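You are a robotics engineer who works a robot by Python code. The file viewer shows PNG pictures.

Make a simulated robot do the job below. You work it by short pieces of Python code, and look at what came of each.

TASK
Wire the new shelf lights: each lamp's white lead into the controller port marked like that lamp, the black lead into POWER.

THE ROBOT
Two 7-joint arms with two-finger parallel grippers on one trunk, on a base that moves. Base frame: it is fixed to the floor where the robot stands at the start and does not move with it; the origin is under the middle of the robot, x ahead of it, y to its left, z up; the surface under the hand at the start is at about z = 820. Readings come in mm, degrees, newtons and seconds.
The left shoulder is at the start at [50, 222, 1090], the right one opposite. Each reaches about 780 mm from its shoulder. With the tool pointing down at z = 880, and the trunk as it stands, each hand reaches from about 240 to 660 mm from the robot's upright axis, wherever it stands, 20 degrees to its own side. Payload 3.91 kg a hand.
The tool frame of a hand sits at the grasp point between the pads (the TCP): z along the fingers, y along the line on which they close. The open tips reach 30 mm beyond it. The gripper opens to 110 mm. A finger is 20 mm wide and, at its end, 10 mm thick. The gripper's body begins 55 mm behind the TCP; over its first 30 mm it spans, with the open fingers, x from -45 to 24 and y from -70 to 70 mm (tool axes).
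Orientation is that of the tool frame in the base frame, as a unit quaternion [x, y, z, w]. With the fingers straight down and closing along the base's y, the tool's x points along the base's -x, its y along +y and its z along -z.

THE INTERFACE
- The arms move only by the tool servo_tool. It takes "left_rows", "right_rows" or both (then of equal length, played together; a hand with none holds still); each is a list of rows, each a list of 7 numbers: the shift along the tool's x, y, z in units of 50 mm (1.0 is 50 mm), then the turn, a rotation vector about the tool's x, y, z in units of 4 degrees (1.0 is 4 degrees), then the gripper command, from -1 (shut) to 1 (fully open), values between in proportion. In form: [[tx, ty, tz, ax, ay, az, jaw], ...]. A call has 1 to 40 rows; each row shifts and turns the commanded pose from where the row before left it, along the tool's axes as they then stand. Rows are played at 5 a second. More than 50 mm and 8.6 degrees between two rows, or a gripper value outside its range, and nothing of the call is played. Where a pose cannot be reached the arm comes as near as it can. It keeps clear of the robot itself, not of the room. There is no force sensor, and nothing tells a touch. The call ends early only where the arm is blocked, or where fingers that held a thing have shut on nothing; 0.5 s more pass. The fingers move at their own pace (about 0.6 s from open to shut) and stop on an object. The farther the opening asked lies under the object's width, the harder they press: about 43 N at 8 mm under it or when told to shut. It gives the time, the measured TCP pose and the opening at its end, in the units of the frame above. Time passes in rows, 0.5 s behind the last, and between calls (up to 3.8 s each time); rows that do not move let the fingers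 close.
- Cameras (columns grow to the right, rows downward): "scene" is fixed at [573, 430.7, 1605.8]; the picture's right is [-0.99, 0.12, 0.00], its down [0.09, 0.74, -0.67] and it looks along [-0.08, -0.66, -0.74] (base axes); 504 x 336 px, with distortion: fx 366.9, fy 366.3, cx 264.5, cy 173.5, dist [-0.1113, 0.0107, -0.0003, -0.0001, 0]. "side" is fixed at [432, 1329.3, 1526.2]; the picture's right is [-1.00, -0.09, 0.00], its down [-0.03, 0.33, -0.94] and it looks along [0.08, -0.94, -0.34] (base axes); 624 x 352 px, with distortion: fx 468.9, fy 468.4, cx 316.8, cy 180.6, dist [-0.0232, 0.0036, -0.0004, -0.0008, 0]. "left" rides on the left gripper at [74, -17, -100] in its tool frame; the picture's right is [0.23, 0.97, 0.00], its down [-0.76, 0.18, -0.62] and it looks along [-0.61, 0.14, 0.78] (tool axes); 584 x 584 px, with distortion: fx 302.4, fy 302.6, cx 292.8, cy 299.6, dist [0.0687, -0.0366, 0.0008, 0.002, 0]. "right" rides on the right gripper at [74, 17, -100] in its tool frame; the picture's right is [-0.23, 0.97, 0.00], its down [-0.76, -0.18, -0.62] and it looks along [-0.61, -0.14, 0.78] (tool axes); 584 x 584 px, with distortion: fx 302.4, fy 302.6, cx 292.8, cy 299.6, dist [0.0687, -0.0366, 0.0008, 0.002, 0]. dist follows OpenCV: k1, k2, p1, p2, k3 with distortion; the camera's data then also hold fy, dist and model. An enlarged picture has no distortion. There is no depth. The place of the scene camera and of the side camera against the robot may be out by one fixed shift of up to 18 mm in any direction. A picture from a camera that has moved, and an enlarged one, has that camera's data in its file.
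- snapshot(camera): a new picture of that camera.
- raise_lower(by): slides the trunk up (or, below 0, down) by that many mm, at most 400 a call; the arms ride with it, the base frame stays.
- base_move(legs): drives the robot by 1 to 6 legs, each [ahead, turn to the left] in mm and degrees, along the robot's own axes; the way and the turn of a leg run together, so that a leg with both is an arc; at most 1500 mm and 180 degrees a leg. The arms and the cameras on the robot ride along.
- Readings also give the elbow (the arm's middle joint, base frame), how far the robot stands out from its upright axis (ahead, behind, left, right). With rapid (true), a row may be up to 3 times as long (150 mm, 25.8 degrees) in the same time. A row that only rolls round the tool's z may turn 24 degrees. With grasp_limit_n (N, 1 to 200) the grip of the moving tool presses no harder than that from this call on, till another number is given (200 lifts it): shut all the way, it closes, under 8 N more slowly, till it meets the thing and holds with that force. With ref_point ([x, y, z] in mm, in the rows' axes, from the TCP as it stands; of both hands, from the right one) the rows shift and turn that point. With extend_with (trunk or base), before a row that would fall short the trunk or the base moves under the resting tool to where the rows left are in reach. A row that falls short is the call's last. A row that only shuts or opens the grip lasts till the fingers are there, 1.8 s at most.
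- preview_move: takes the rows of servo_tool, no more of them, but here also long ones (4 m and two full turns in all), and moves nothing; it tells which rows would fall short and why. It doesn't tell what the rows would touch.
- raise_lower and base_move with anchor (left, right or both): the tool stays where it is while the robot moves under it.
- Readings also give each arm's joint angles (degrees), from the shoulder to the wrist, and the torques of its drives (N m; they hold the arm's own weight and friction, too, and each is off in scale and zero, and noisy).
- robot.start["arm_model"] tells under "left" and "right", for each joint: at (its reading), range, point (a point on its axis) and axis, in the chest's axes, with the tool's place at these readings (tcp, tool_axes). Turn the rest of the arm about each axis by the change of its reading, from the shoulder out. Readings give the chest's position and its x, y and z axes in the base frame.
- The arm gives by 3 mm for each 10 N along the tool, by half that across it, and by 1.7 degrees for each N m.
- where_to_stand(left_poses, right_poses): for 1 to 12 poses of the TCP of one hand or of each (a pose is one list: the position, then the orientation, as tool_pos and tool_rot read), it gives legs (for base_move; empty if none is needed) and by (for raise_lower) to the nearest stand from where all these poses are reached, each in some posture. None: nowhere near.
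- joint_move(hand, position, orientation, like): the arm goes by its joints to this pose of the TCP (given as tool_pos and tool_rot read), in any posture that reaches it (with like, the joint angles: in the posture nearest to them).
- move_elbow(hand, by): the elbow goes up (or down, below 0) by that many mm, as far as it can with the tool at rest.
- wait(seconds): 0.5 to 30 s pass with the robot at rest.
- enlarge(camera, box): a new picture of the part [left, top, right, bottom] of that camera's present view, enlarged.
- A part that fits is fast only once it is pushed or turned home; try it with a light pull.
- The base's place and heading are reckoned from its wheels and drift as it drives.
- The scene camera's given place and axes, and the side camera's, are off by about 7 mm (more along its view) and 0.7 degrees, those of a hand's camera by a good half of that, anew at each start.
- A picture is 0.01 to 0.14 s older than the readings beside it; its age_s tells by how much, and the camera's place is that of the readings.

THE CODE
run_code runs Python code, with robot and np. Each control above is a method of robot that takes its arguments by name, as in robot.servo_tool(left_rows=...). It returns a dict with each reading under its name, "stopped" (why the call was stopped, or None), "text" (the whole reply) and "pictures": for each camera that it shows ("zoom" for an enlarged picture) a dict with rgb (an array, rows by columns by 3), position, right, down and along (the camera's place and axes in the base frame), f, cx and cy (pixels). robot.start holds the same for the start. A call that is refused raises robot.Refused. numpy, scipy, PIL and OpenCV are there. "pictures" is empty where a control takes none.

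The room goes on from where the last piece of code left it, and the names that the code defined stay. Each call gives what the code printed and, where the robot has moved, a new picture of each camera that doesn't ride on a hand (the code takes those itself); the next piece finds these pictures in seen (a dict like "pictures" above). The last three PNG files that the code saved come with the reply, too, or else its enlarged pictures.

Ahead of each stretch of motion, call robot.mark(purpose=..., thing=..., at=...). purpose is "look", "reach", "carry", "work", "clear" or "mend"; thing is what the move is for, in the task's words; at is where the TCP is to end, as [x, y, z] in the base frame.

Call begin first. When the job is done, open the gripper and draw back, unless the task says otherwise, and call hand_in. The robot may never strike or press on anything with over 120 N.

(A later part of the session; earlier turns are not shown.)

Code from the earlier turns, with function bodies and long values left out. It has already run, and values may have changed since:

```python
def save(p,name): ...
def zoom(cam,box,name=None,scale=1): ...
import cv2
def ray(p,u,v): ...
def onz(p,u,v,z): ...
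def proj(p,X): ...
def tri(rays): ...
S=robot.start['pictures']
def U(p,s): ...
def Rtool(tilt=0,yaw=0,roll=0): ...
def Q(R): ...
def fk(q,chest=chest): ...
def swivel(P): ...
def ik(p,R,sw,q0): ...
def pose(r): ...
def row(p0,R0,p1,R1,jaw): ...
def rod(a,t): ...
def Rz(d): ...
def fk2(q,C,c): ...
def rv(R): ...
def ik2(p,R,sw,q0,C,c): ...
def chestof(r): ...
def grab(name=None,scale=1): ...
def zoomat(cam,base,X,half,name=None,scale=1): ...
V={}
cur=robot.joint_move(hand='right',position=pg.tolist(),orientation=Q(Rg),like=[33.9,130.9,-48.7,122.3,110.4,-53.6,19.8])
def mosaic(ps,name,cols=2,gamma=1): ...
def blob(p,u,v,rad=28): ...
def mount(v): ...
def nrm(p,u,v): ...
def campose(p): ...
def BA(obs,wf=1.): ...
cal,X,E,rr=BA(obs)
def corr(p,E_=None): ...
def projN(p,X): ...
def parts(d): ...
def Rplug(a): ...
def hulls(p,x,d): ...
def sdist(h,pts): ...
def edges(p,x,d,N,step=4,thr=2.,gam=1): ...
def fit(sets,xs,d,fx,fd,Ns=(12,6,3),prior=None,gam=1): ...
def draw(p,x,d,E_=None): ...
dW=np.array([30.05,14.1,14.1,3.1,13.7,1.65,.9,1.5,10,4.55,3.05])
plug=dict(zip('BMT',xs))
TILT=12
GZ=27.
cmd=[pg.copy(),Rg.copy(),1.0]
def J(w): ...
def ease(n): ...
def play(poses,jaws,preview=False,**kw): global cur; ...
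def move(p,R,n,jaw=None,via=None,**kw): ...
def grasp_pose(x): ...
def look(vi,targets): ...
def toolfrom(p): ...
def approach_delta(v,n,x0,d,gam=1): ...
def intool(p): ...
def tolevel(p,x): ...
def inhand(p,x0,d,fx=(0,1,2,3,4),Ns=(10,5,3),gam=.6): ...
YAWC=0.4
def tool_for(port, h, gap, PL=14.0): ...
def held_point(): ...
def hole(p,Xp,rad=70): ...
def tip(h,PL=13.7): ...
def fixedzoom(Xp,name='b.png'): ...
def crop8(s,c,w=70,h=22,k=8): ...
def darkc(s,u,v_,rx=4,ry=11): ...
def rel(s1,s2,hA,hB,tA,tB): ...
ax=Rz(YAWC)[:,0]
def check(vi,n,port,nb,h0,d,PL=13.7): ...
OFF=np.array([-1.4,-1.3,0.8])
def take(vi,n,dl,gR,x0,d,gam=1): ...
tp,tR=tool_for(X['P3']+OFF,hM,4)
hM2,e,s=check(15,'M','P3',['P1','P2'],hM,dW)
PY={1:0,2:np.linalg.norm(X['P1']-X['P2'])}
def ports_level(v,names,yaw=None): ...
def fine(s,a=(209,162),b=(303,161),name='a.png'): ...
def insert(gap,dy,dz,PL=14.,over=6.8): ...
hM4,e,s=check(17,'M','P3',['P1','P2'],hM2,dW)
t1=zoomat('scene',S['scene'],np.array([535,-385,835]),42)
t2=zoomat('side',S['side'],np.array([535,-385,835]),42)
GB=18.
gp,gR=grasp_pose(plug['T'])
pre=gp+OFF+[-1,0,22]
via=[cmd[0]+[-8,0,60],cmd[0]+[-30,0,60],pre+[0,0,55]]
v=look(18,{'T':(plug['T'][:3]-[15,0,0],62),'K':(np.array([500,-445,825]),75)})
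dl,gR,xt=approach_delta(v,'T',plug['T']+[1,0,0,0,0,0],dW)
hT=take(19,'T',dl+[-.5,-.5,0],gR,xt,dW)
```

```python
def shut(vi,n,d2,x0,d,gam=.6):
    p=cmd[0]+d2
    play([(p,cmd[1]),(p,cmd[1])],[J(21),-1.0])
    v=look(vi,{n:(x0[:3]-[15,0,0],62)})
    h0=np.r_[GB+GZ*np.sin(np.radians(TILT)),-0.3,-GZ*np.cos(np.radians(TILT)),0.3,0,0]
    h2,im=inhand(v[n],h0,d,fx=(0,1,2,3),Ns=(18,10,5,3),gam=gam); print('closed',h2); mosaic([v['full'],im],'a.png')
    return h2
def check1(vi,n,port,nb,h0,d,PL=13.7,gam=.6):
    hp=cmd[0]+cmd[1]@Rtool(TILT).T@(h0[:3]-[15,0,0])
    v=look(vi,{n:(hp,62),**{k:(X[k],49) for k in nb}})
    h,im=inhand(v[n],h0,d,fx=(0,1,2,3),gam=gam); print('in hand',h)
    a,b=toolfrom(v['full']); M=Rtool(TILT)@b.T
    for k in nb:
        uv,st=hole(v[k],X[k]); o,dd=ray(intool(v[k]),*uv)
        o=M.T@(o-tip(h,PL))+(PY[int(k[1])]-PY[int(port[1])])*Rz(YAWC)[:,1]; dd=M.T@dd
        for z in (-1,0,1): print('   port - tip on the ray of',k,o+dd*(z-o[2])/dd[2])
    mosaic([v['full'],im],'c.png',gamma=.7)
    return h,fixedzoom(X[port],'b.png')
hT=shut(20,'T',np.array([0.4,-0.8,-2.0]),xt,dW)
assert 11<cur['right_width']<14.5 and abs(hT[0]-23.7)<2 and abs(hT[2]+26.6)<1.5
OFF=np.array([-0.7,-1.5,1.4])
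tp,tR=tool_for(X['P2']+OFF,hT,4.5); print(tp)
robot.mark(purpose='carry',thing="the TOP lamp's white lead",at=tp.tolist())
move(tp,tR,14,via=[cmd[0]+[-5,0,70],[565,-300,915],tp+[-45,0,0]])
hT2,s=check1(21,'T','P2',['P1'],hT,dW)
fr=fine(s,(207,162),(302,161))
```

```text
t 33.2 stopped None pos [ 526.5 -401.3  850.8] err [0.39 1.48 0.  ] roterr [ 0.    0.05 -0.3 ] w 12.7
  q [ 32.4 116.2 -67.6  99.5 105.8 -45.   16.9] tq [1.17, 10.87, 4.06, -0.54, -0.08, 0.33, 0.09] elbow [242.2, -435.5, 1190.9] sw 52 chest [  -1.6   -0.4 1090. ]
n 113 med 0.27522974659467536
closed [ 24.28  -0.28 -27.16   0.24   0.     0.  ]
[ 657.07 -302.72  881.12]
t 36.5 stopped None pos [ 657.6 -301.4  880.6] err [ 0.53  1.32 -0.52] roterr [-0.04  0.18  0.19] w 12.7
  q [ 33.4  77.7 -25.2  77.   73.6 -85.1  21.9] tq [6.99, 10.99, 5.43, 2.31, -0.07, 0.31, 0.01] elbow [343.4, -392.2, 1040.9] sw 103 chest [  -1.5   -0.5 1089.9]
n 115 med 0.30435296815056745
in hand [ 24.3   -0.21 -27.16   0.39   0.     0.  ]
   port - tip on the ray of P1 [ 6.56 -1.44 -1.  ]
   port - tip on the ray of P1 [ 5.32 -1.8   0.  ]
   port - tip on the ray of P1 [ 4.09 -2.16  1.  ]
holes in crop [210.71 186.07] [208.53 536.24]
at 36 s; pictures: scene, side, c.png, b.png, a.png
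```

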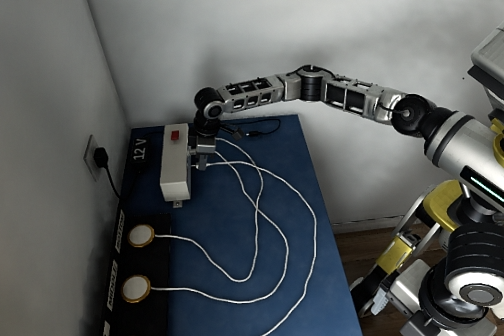

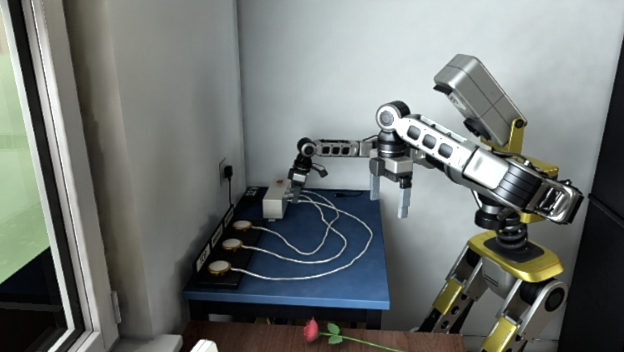

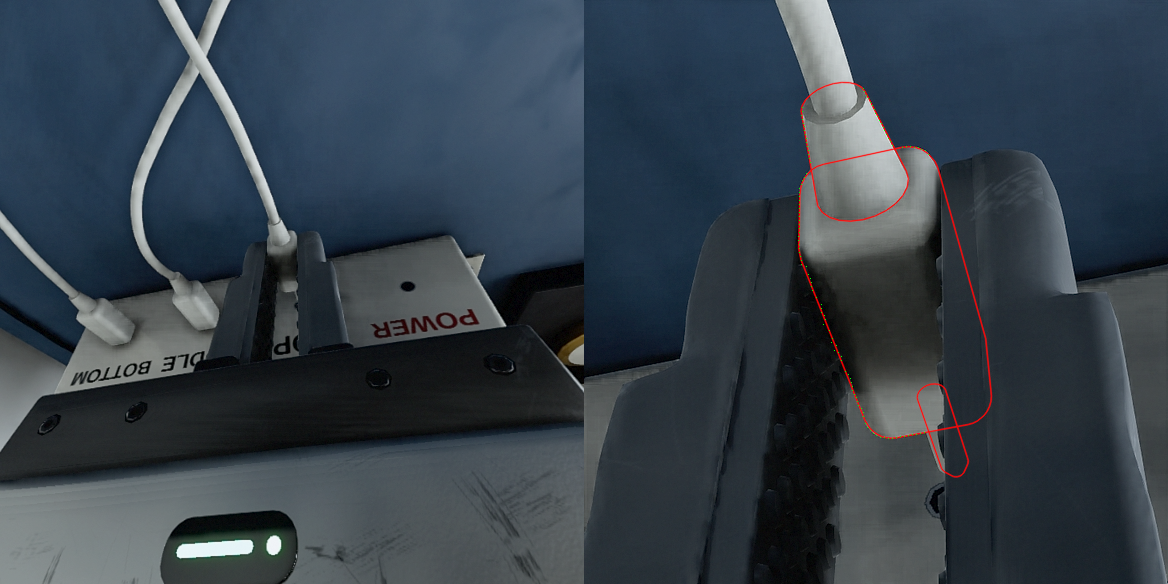

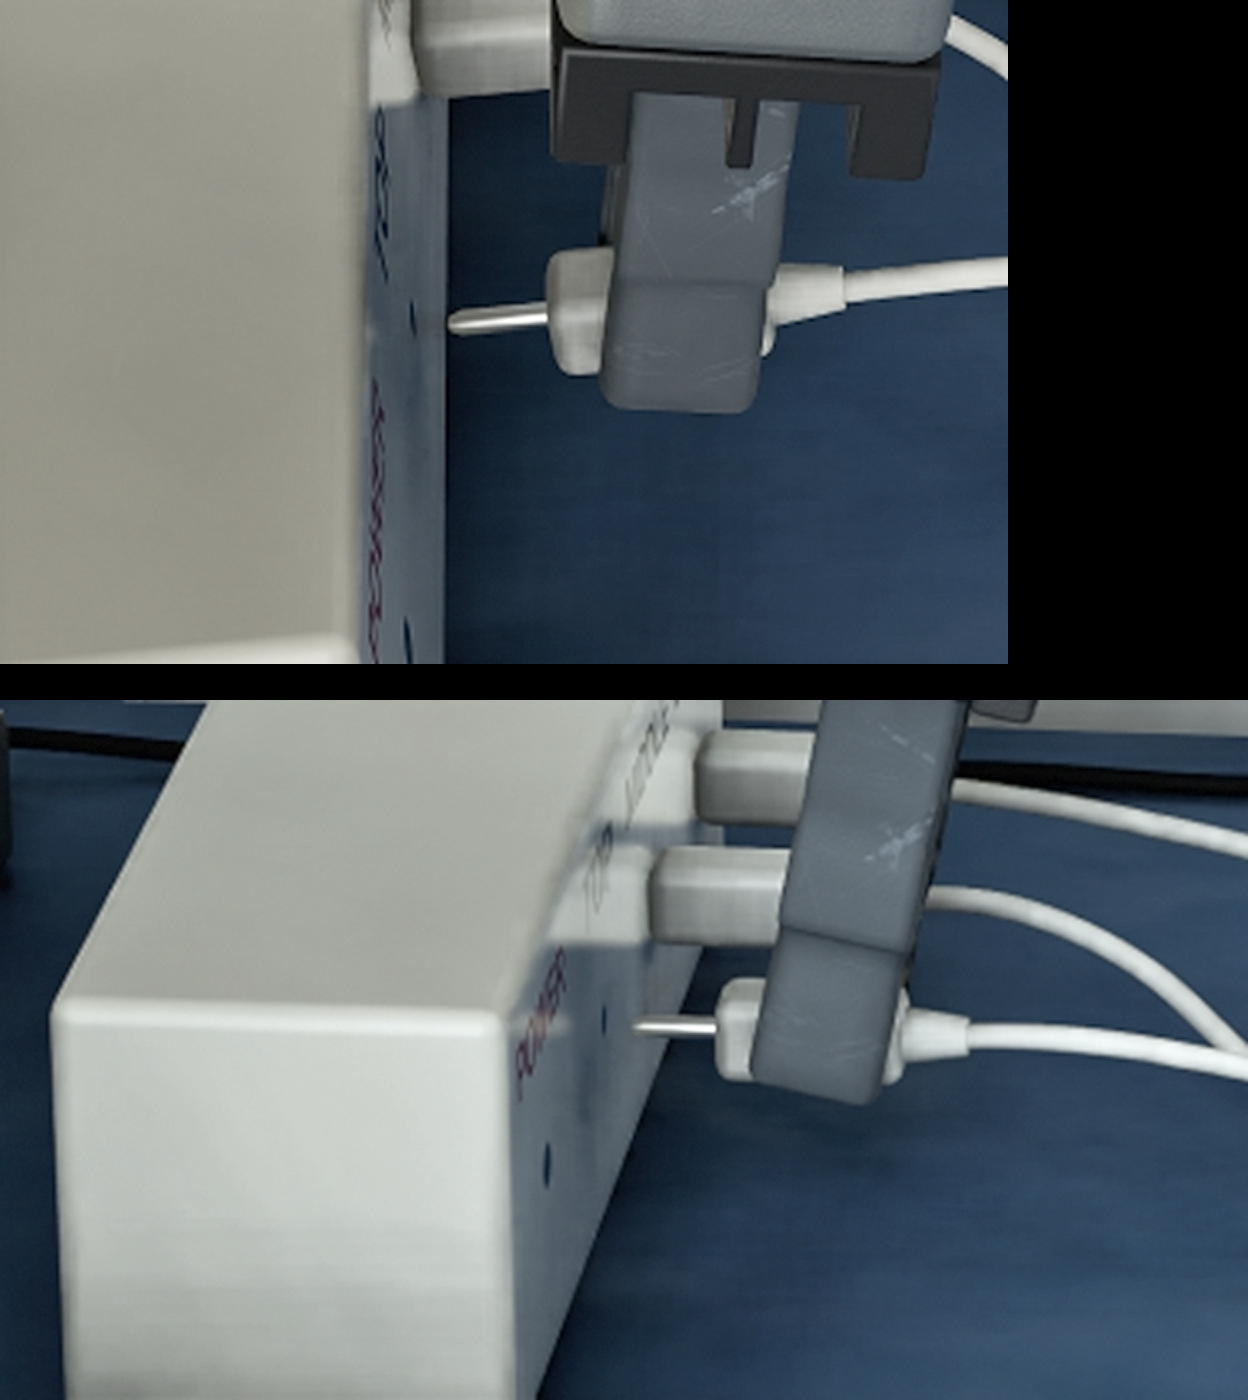

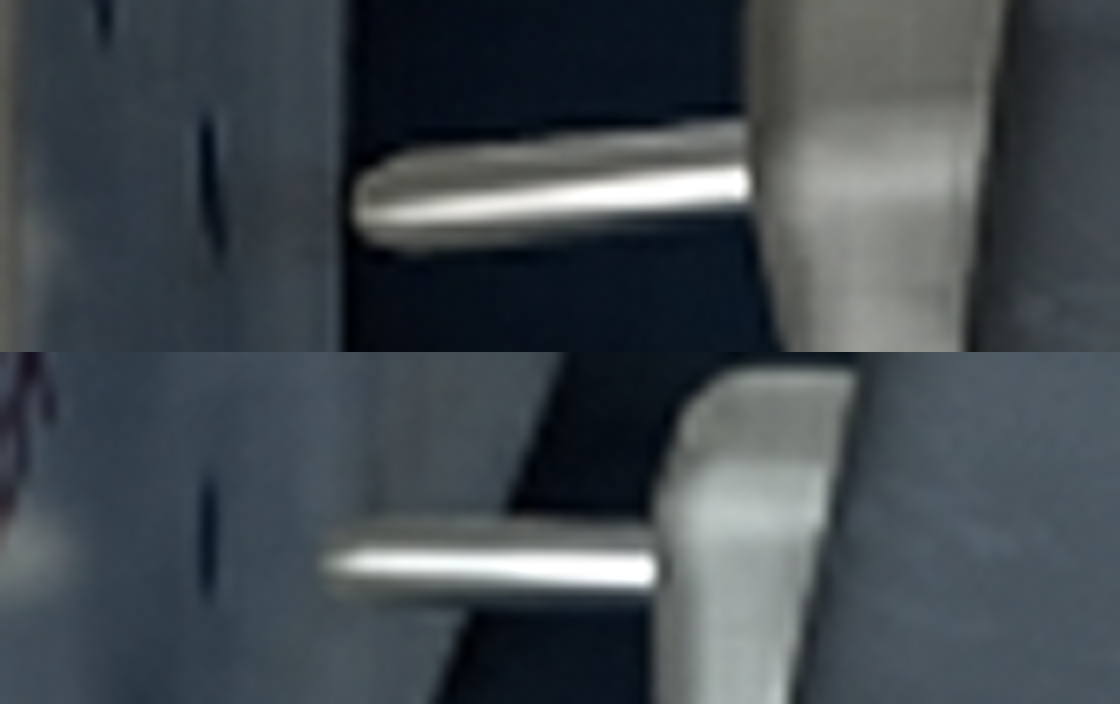

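```python
fr((353,207),(322,560))
robot.mark(purpose='work',thing="the TOP lamp's white lead into the TOP port",at=(cmd[0]+19*ax+[0,-1.5,0]).tolist())
move(cmd[0]+[3.0,-1.5,0.25],cmd[1],2)
hT3,s=check1(22,'T','P2',['P1'],hT2,dW)
fr=fine(s,(206,160),(302,161))
```

```text
hole [ 692.09 -286.94  865.89] hole-tip [ 4.68 -1.14  0.41] 4.379906304121423 4.364695627633588
t 37.1 stopped None pos [ 659.2 -303.9  881.2] err [-0.87  0.32 -0.17] roterr [0.08 0.18 0.2 ] w 12.7
  q [ 34.2  77.2 -25.2  75.8  73.1 -85.5  21. ] tq [7.94, 10.93, 5.79, 2.19, -0.05, 0.12, -0.01] elbow [347.4, -390.4, 1035.5] sw 104 chest [  -1.3   -0.5 1089.9]
n 112 med 0.30438104509377695
in hand [ 24.28  -0.2  -27.14   0.41   0.     0.  ]
   port - tip on the ray of P1 [ 3.32  0.55 -1.  ]
   port - tip on the ray of P1 [2.11 0.17 0.  ]
   port - tip on the ray of P1 [ 0.9  -0.22  1.  ]
holes in crop [210.54 183.09] [208.47 537.24]
at 37 s; pictures: scene, side, c.png, b.png, a.png
```

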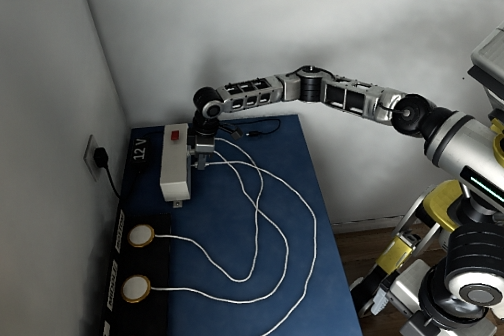

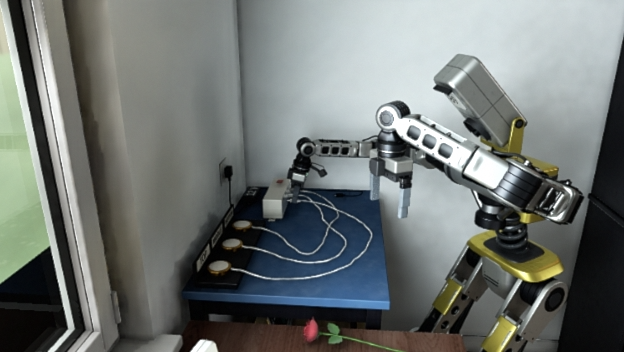

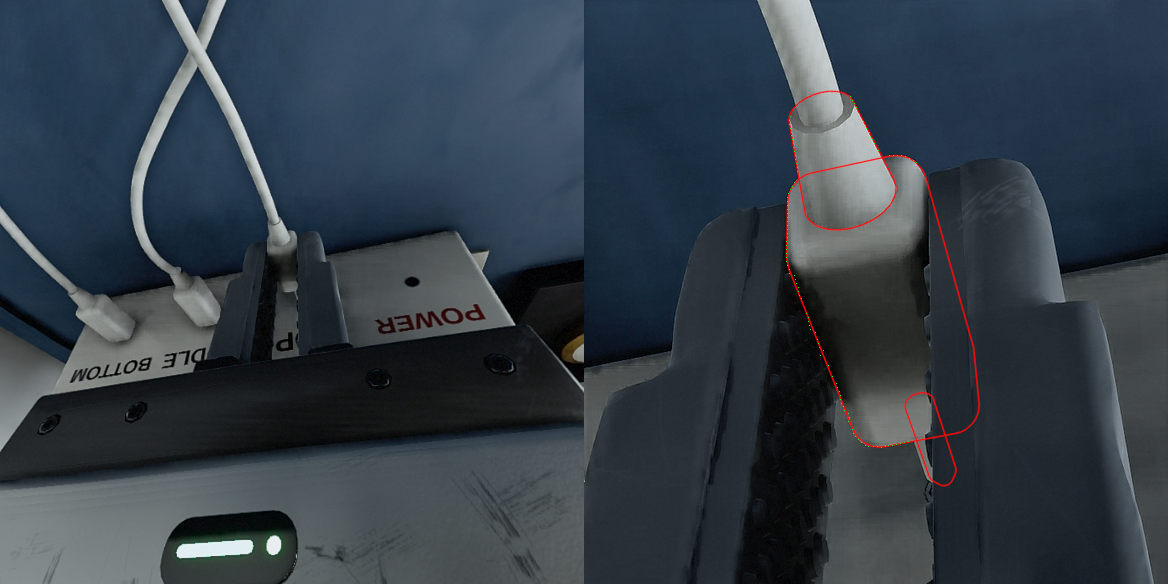

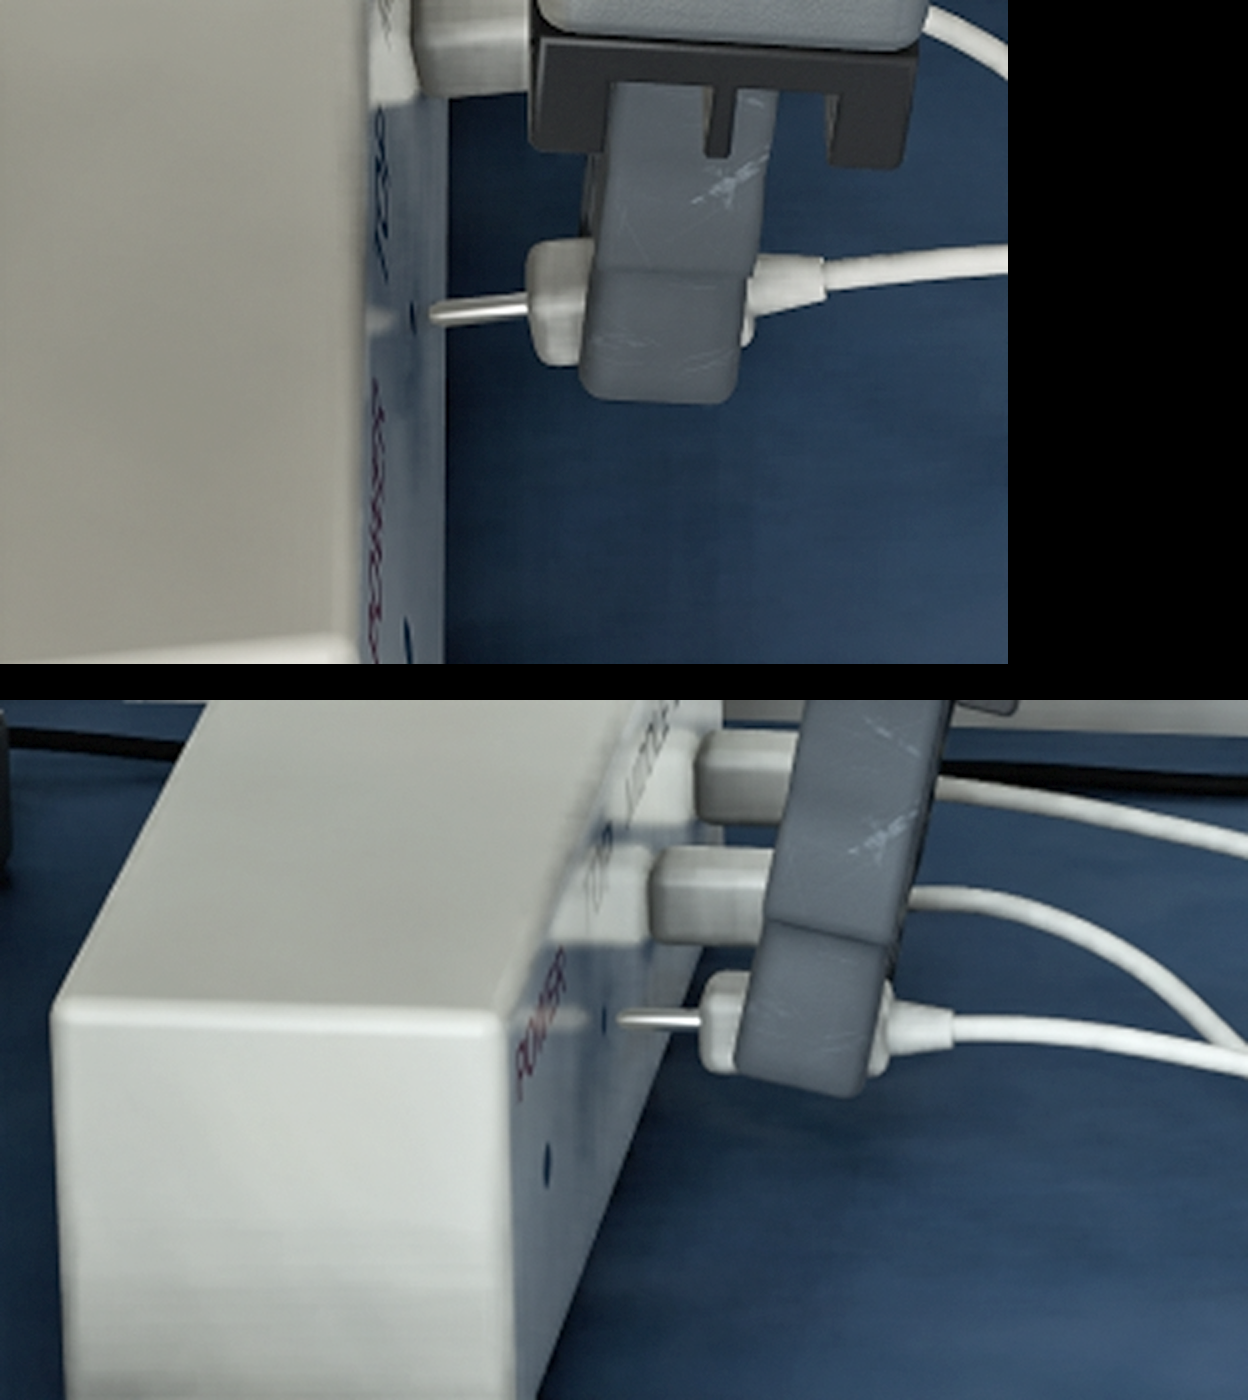

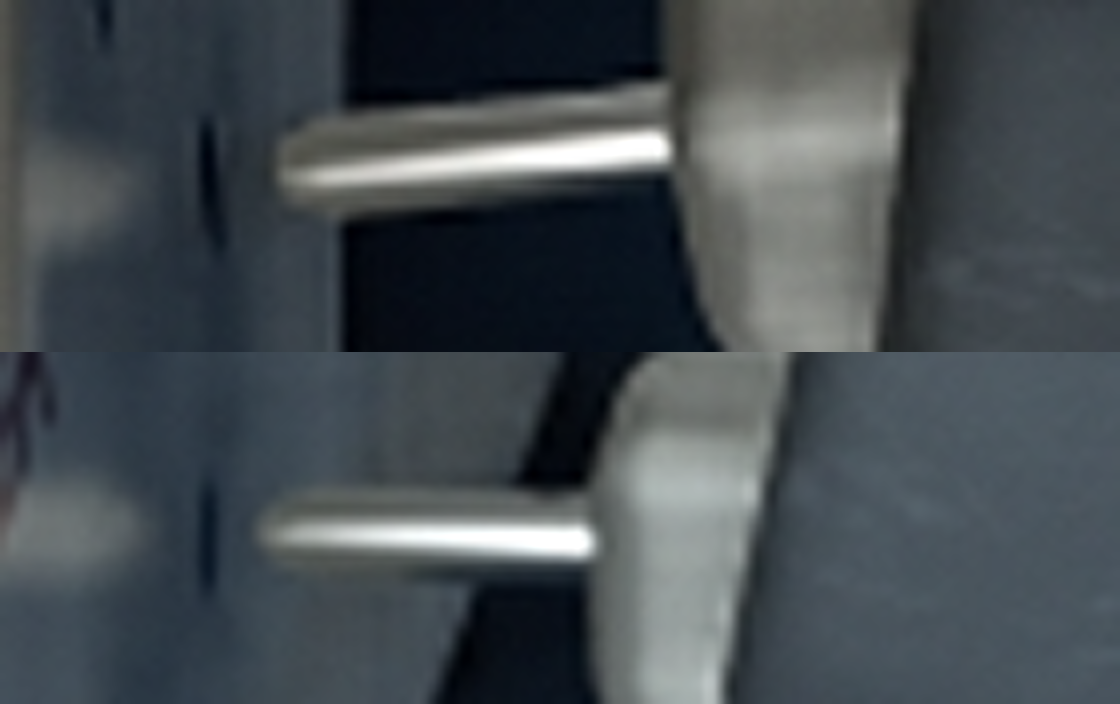

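```python
move(cmd[0]+(2.2+14+6.8)*ax+[0,0.15,-0.1],cmd[1],8)
hT4,s=check1(23,'T','P2',['P1'],hT3,dW)
```

```text
t 39.0 stopped None pos [ 676.8 -302.   881.7] err [-6.27  1.91  0.43] roterr [0.18 0.98 0.32] w 12.7
  q [ 41.8  71.5 -26.7  68.3  68.  -89.3  16.4] tq [11.11, 11.15, 6.77, 1.31, -1.65, 3.05, 0.02] elbow [362.2, -367.4, 1025.8] sw 111 chest [  -1.1    0.2 1088.8]
n 114 med 0.37531170633393174
in hand [ 24.27  -0.28 -27.13   0.25   0.     0.  ]
   port - tip on the ray of P1 [-12.75   0.43  -1.  ]
   port - tip on the ray of P1 [-13.77   0.06   0.  ]
   port - tip on the ray of P1 [-14.8   -0.32   1.  ]
at 39 s; pictures: scene, side, c.png, b.png
```

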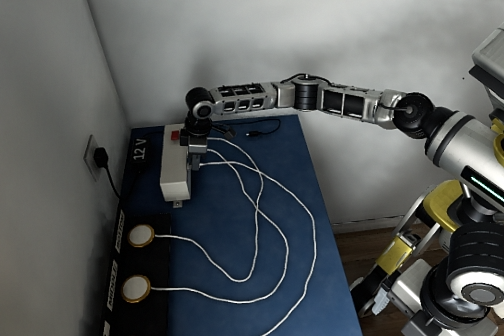

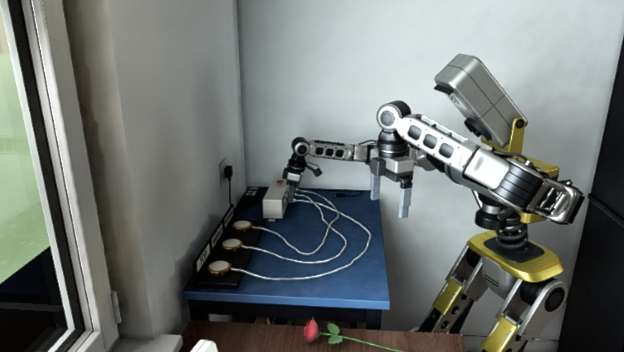

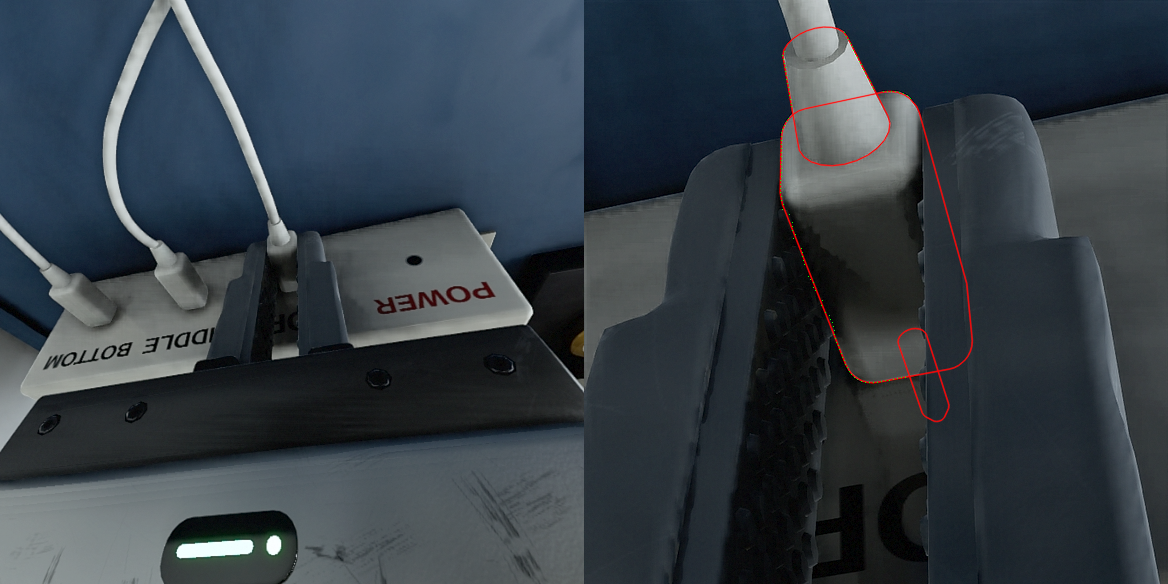

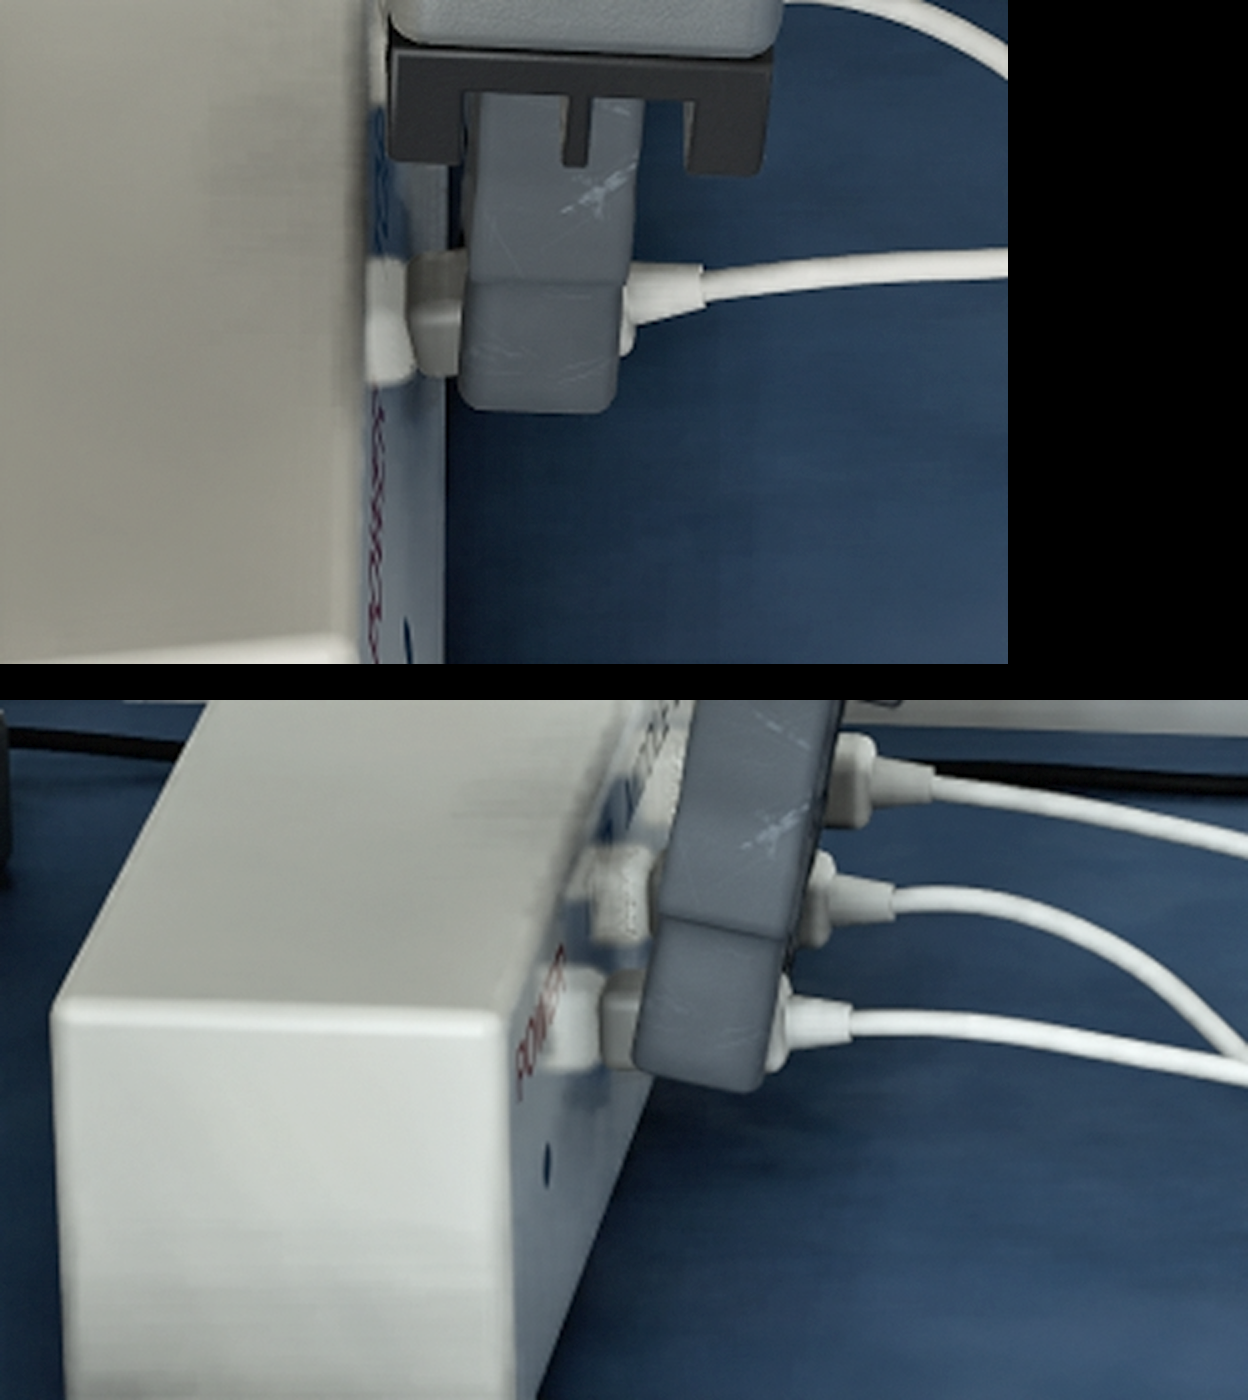

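```python
move(cmd[0]-8.0*ax,cmd[1],3)
hT5,s=check1(24,'T','P2',['P1'],hT3,dW)
E18=np.r_[plug['T'][:3]-xt[:3],0,0,0]
ps=[corr(V[2]['K'],E[2]),corr(V[18]['K'],E18)]
kt,e=tri([ray(ps[0],409,445),ray(ps[1],383,469)]); kb,e2=tri([ray(ps[0],153,104),ray(ps[1],150,140)]); print(kt,kb,e,e2,np.linalg.norm(kt-kb))
yk=np.degrees(np.arctan2(*(kt-kb)[[1,0]]))
dK=np.array([30,14.1,14.1,3.1,9.5,2.7,1.7,1.5,10,4.55,3.05])
xk,dK,Es=fit([ps],[np.r_[kt-9.5*Rz(yk)[:,0],yk,0,0]],dK,[0,1,2,3],[0,1,2,4],Ns=(14,8,5,3),gam=.5)
print(xk,dK); plug['K']=xk[0]
mosaic([draw(p,xk[0],dK,e) for p,e in zip(ps,Es[0])],'a.png',gamma=.6)
```

```text
t 39.8 stopped None pos [ 675.9 -302.2  881.2] err [ 0.83  1.77 -0.07] roterr [ 0.2  -0.06  0.1 ] w 12.7
  q [ 39.7  72.8 -26.1  70.4  68.8 -87.7  17.8] tq [7.64, 10.63, 5.37, 3.17, 0.17, -0.1, 0.02] elbow [362.4, -377.1, 1026.7] sw 110 chest [  -0.2    1.6 1090.6]
n 109 med 0.31533039229489646
in hand [ 24.3   -0.29 -27.15   0.27   0.     0.  ]
   port - tip on the ray of P1 [-12.87   0.39  -1.  ]
   port - tip on the ray of P1 [-13.93   0.01   0.  ]
   port - tip on the ray of P1 [-14.99  -0.37   1.  ]
[ 527.22 -446.44  822.26] [ 477.21 -447.5   826.47] [0.1666103450033183, 0.1666103450033459] [0.012345243866087893, 0.012345243866188408] 50.19490305068502
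n 516 med 0.25807414966928377
[array([ 517.8 , -446.17,  823.77,    3.76,    0.  ,    0.  ])] [29.93 13.9  13.9   3.1   9.19  2.7   1.7   1.5  10.    4.55  3.05]
at 40 s; pictures: scene, side, c.png, b.png, a.png
```

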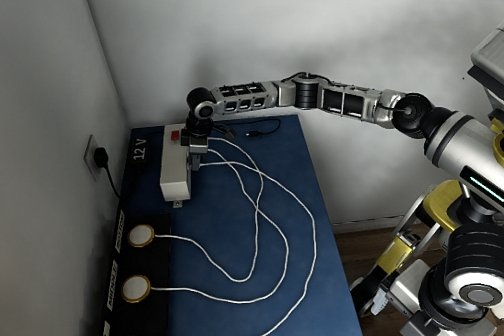

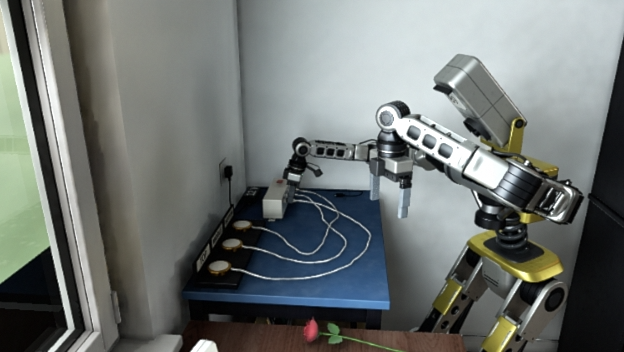

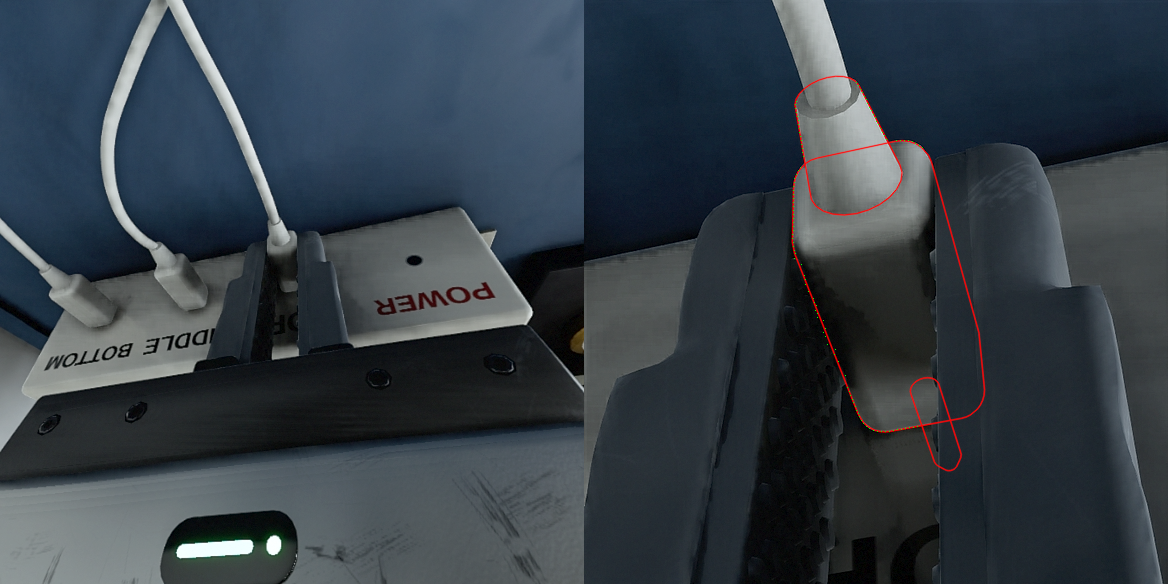

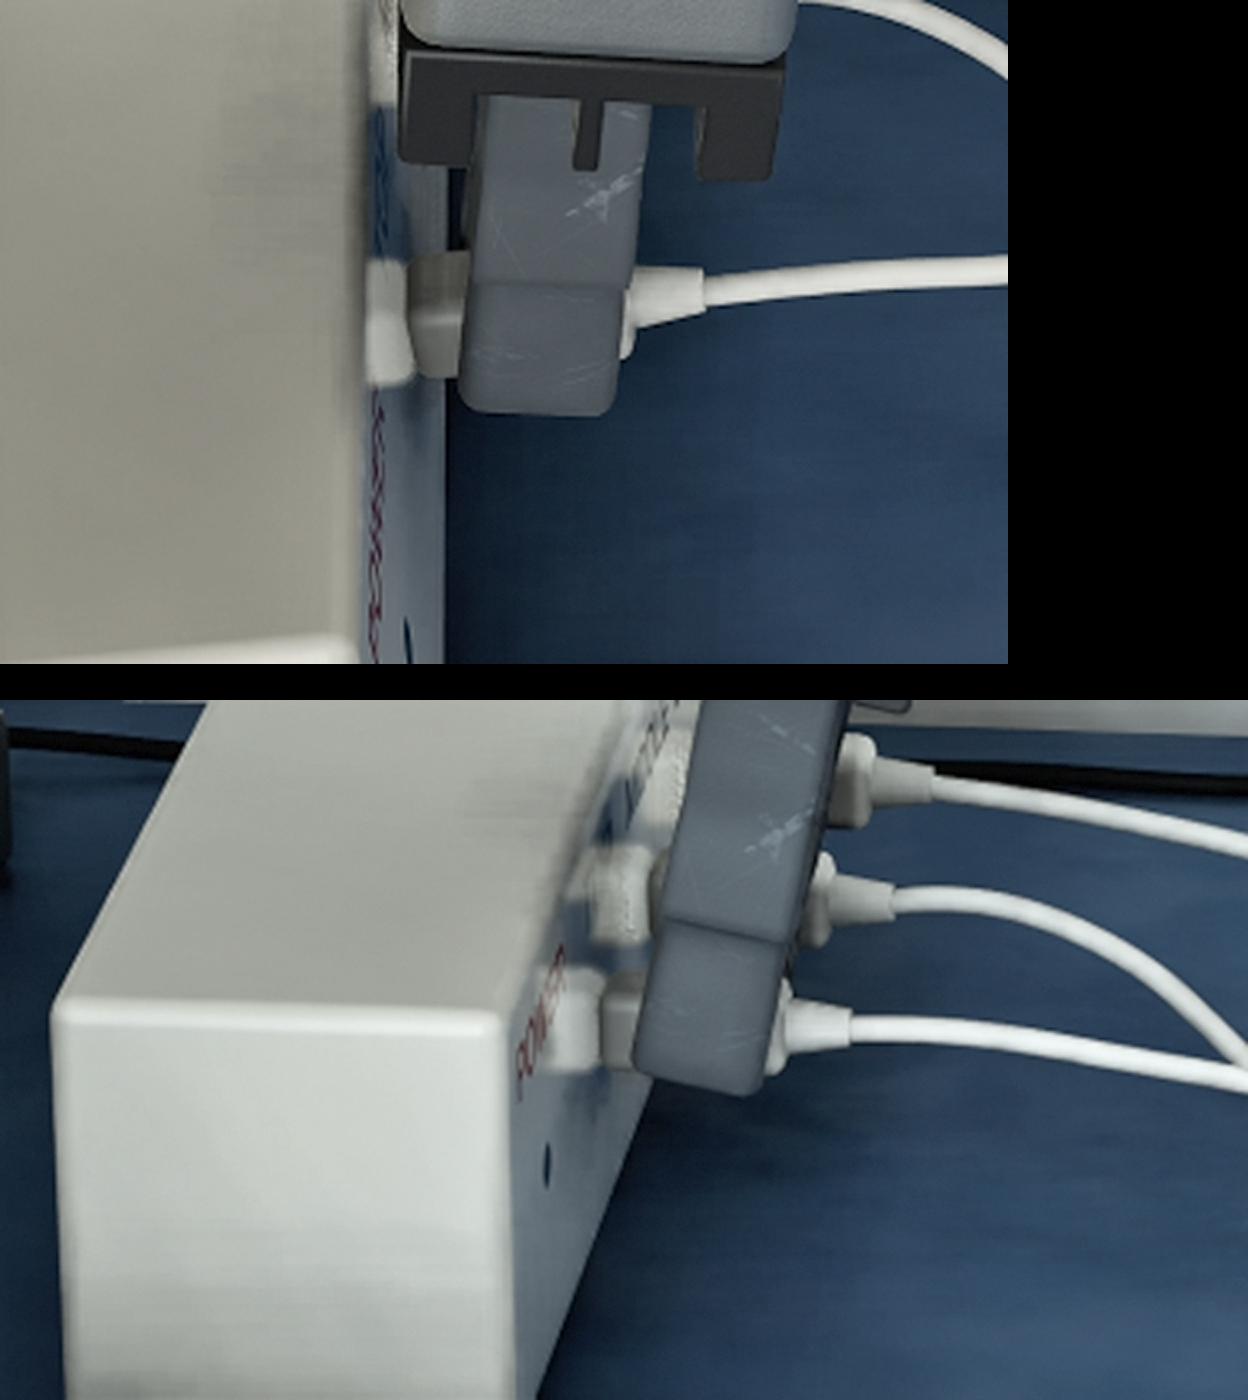

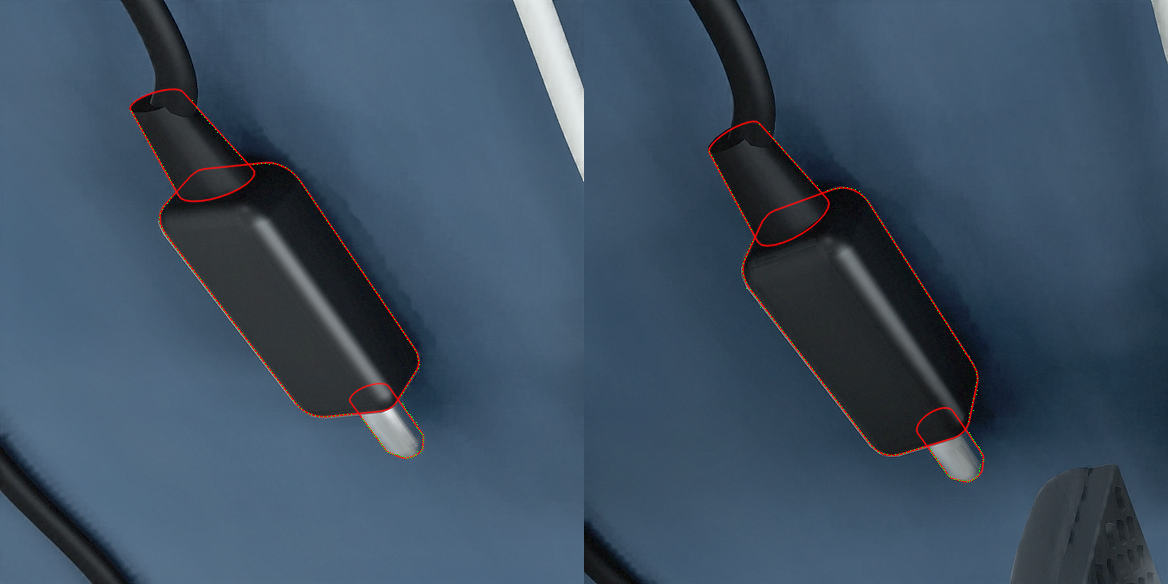

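```python
dK=np.array([30,14,14,3.1,9.3,2.7,1.7,1.5,10,4.55,3.05])
robot.mark(purpose='clear',thing="the TOP lamp's white lead",at=cmd[0].tolist())
play([(cmd[0],cmd[1])],[J(34)])
gp,gR=grasp_pose(plug['K']); pre=gp+[-1,-1,22]
robot.mark(purpose='reach',thing="the black lead",at=gp.tolist())
via=[cmd[0]+[-8,0,65],cmd[0]+[-45,0,60],pre+[0,25,55]]
move(pre,gR,14,via=via,preview=True)
move(pre,gR,14,via=via)
v=look(25,{'K':(plug['K'][:3]-[15,0,0],62)})
dl,gR,xk=approach_delta(v,'K',plug['K']+[1,0,0,0,0,0],dK,.5)
```

```text
t 40.4 stopped None pos [ 674.6 -301.3  880.4] err [-0.47  2.67 -0.87] roterr [ 0.22 -0.17 -0.02] w 33.7
  q [ 39.2  73.1 -26.   70.9  69.  -87.5  18.2] tq [8.24, 10.78, 5.3, 2.55, -0.01, 0.13, -0.03] elbow [359.0, -377.0, 1025.9] sw 109 chest [  -0.7    1.6 1090.6]
every row is in reach
t 43.7 stopped None pos [ 494.  -449.2  873.4] err [ 0.76 -0.48  1.22] roterr [ 0.11 -0.06 -0.41] w 33.7
  q [ 42.1 122.7 -77.3  97.9 113.7 -47.1  -2.4] tq [0.1, 10.26, 5.01, -0.83, 0.02, 0.15, 0.08] elbow [203.6, -442.5, 1198.3] sw 53 chest [  -0.7    1.7 1090.6]
n 167 med 0.7031428207251906
plug [ 522.92 -446.57  821.25    4.52    0.      0.  ] delta [  3.2    0.   -25.22]
at 44 s; pictures: scene, side, a.png
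```

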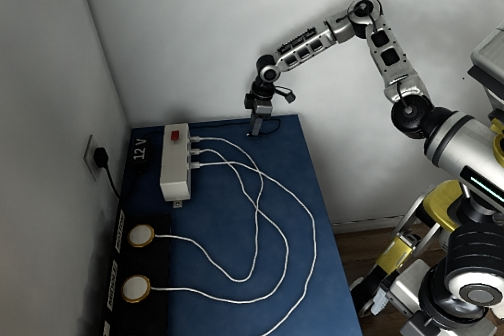

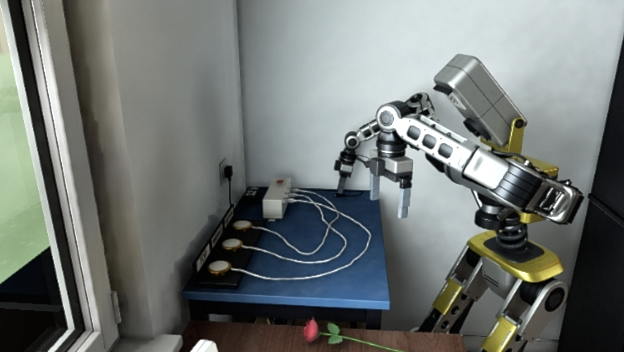

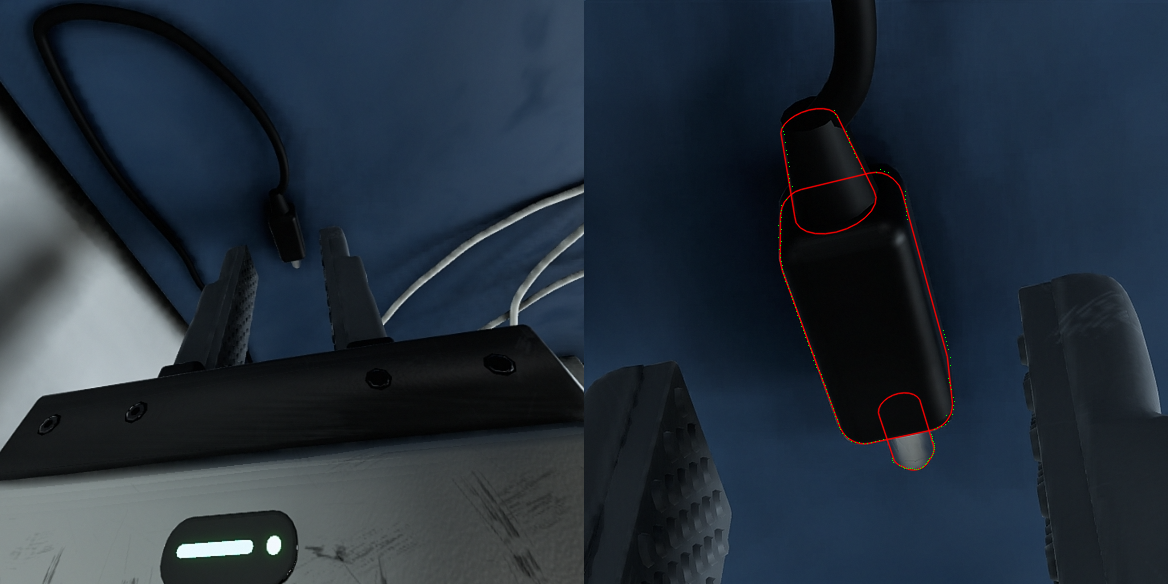

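```python
def bright(p,g=3.5):
    q=dict(p); q['rgb']=np.clip(255*(g*p['rgb']/255.)**.6,0,255).astype(np.uint8); return q
pb=corr(bright(V[25]['K']))
x0=np.array([520.5,-446.4,824,3.8,0,0])
xa,_,Ea=fit([[pb]],[x0],dK,[0,1,3],[],Ns=(8,4,3)); xb,_,Eb=fit([[pb]],xa,dK,[0,1,2,3],[],Ns=(4,3)); print(xa,xb)
a,b=toolfrom(V[25]['K']); print(a,cmd[0],grasp_pose(xa[0])[0]-a,grasp_pose(xb[0])[0]-a)
mosaic([pb,draw(pb,xa[0],dK,Ea[0][0]),draw(pb,xb[0],dK,Eb[0][0])],'a.png',3)
```

```text
n 208 med 0.5717094775302485
n 214 med 0.42393980575900514
[array([ 520.25, -446.22,  824.  ,    3.95,    0.  ,    0.  ])] [array([ 519.8 , -446.19,  824.51,    3.91,    0.  ,    0.  ])]
[ 496.18 -448.43  872.88] [ 493.24 -448.72  872.18] [  0.51   0.58 -22.47] [  0.06   0.63 -21.96]
at 44 s; pictures: a.png
```

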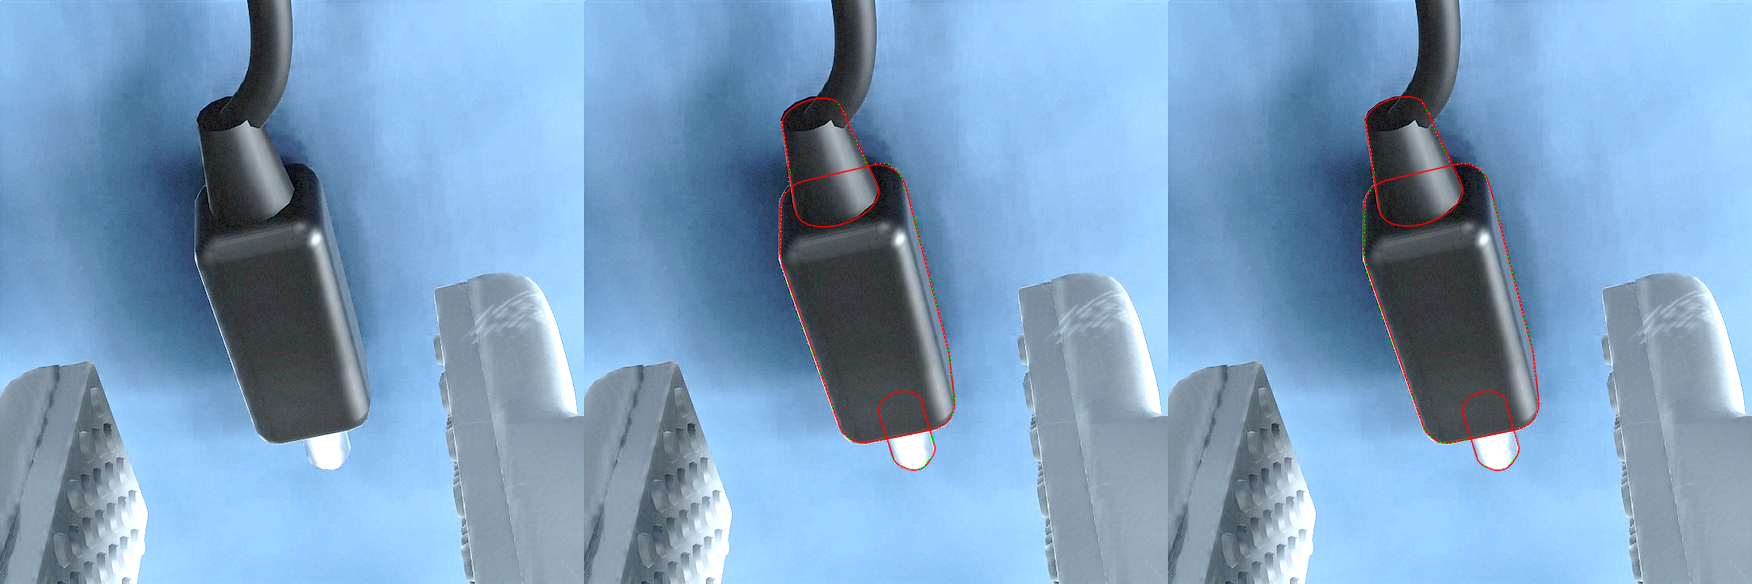

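```python
gR=Rtool(TILT,3.9)
move(cmd[0]+[0.5,0.6,-22.0],gR,3,jaw=J(26))
v=look(26,{'K':(xa[0][:3]-[15,0,0],62)})
q=intool(bright(v['K'])); h0=np.r_[23.6,0,-26.6,0,0,0]
ho,_,Eo=fit([[q]],[h0],dK,[0,1,3],[],Ns=(14,8)); ho,_,Eo=fit([[q]],ho,dK,[0,1,2,3],[],Ns=(8,4,3)); print(ho)
play([(cmd[0],cmd[1])],[-1.0])
v=look(27,{'K':(xa[0][:3]-[15,0,0],62)})
hK,im=inhand(bright(v['K']),np.r_[ho[0][0],-0.25,ho[0][2],0.3,0,0],dK,fx=(0,1),gam=1); print(hK)
mosaic([draw(q,ho[0],dK,Eo[0][0]),im,bright(v['K'])],'a.png',3)
```

```text
t 44.5 stopped None pos [ 492.1 -449.1  850.9] err [-1.64 -0.98  0.72] roterr [ 0.16 -0.05  0.03] w 25.4
  q [ 42.1 120.7 -80.2  97.4 112.9 -43.9  -2.6] tq [-0.8, 9.77, 3.77, -0.56, 0.0, 0.08, 0.07] elbow [207.5, -441.4, 1191.6] sw 51 chest [  -0.7    1.7 1090.7]
n 215 med 0.601618053716308
n 222 med 0.6142329470273609
[array([ 24.04,   0.45, -27.01,  -0.09,   0.  ,   0.  ])]
t 45.0 stopped None pos [ 491.9 -448.7  850.8] err [-1.84 -0.58  0.62] roterr [ 0.05 -0.17  0.02] w 12.9
  q [ 41.9 120.8 -80.1  97.6 112.6 -43.8  -2.2] tq [-0.84, 9.16, 4.5, 0.18, 0.22, 0.2, 0.08] elbow [207.5, -441.4, 1191.6] sw 51 chest [   0.3    0.3 1089.6]
n 114 med 0.591538854914262
[ 24.59  -0.36 -27.01   0.3    0.     0.  ]
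at 45 s; pictures: scene, side, a.png
```

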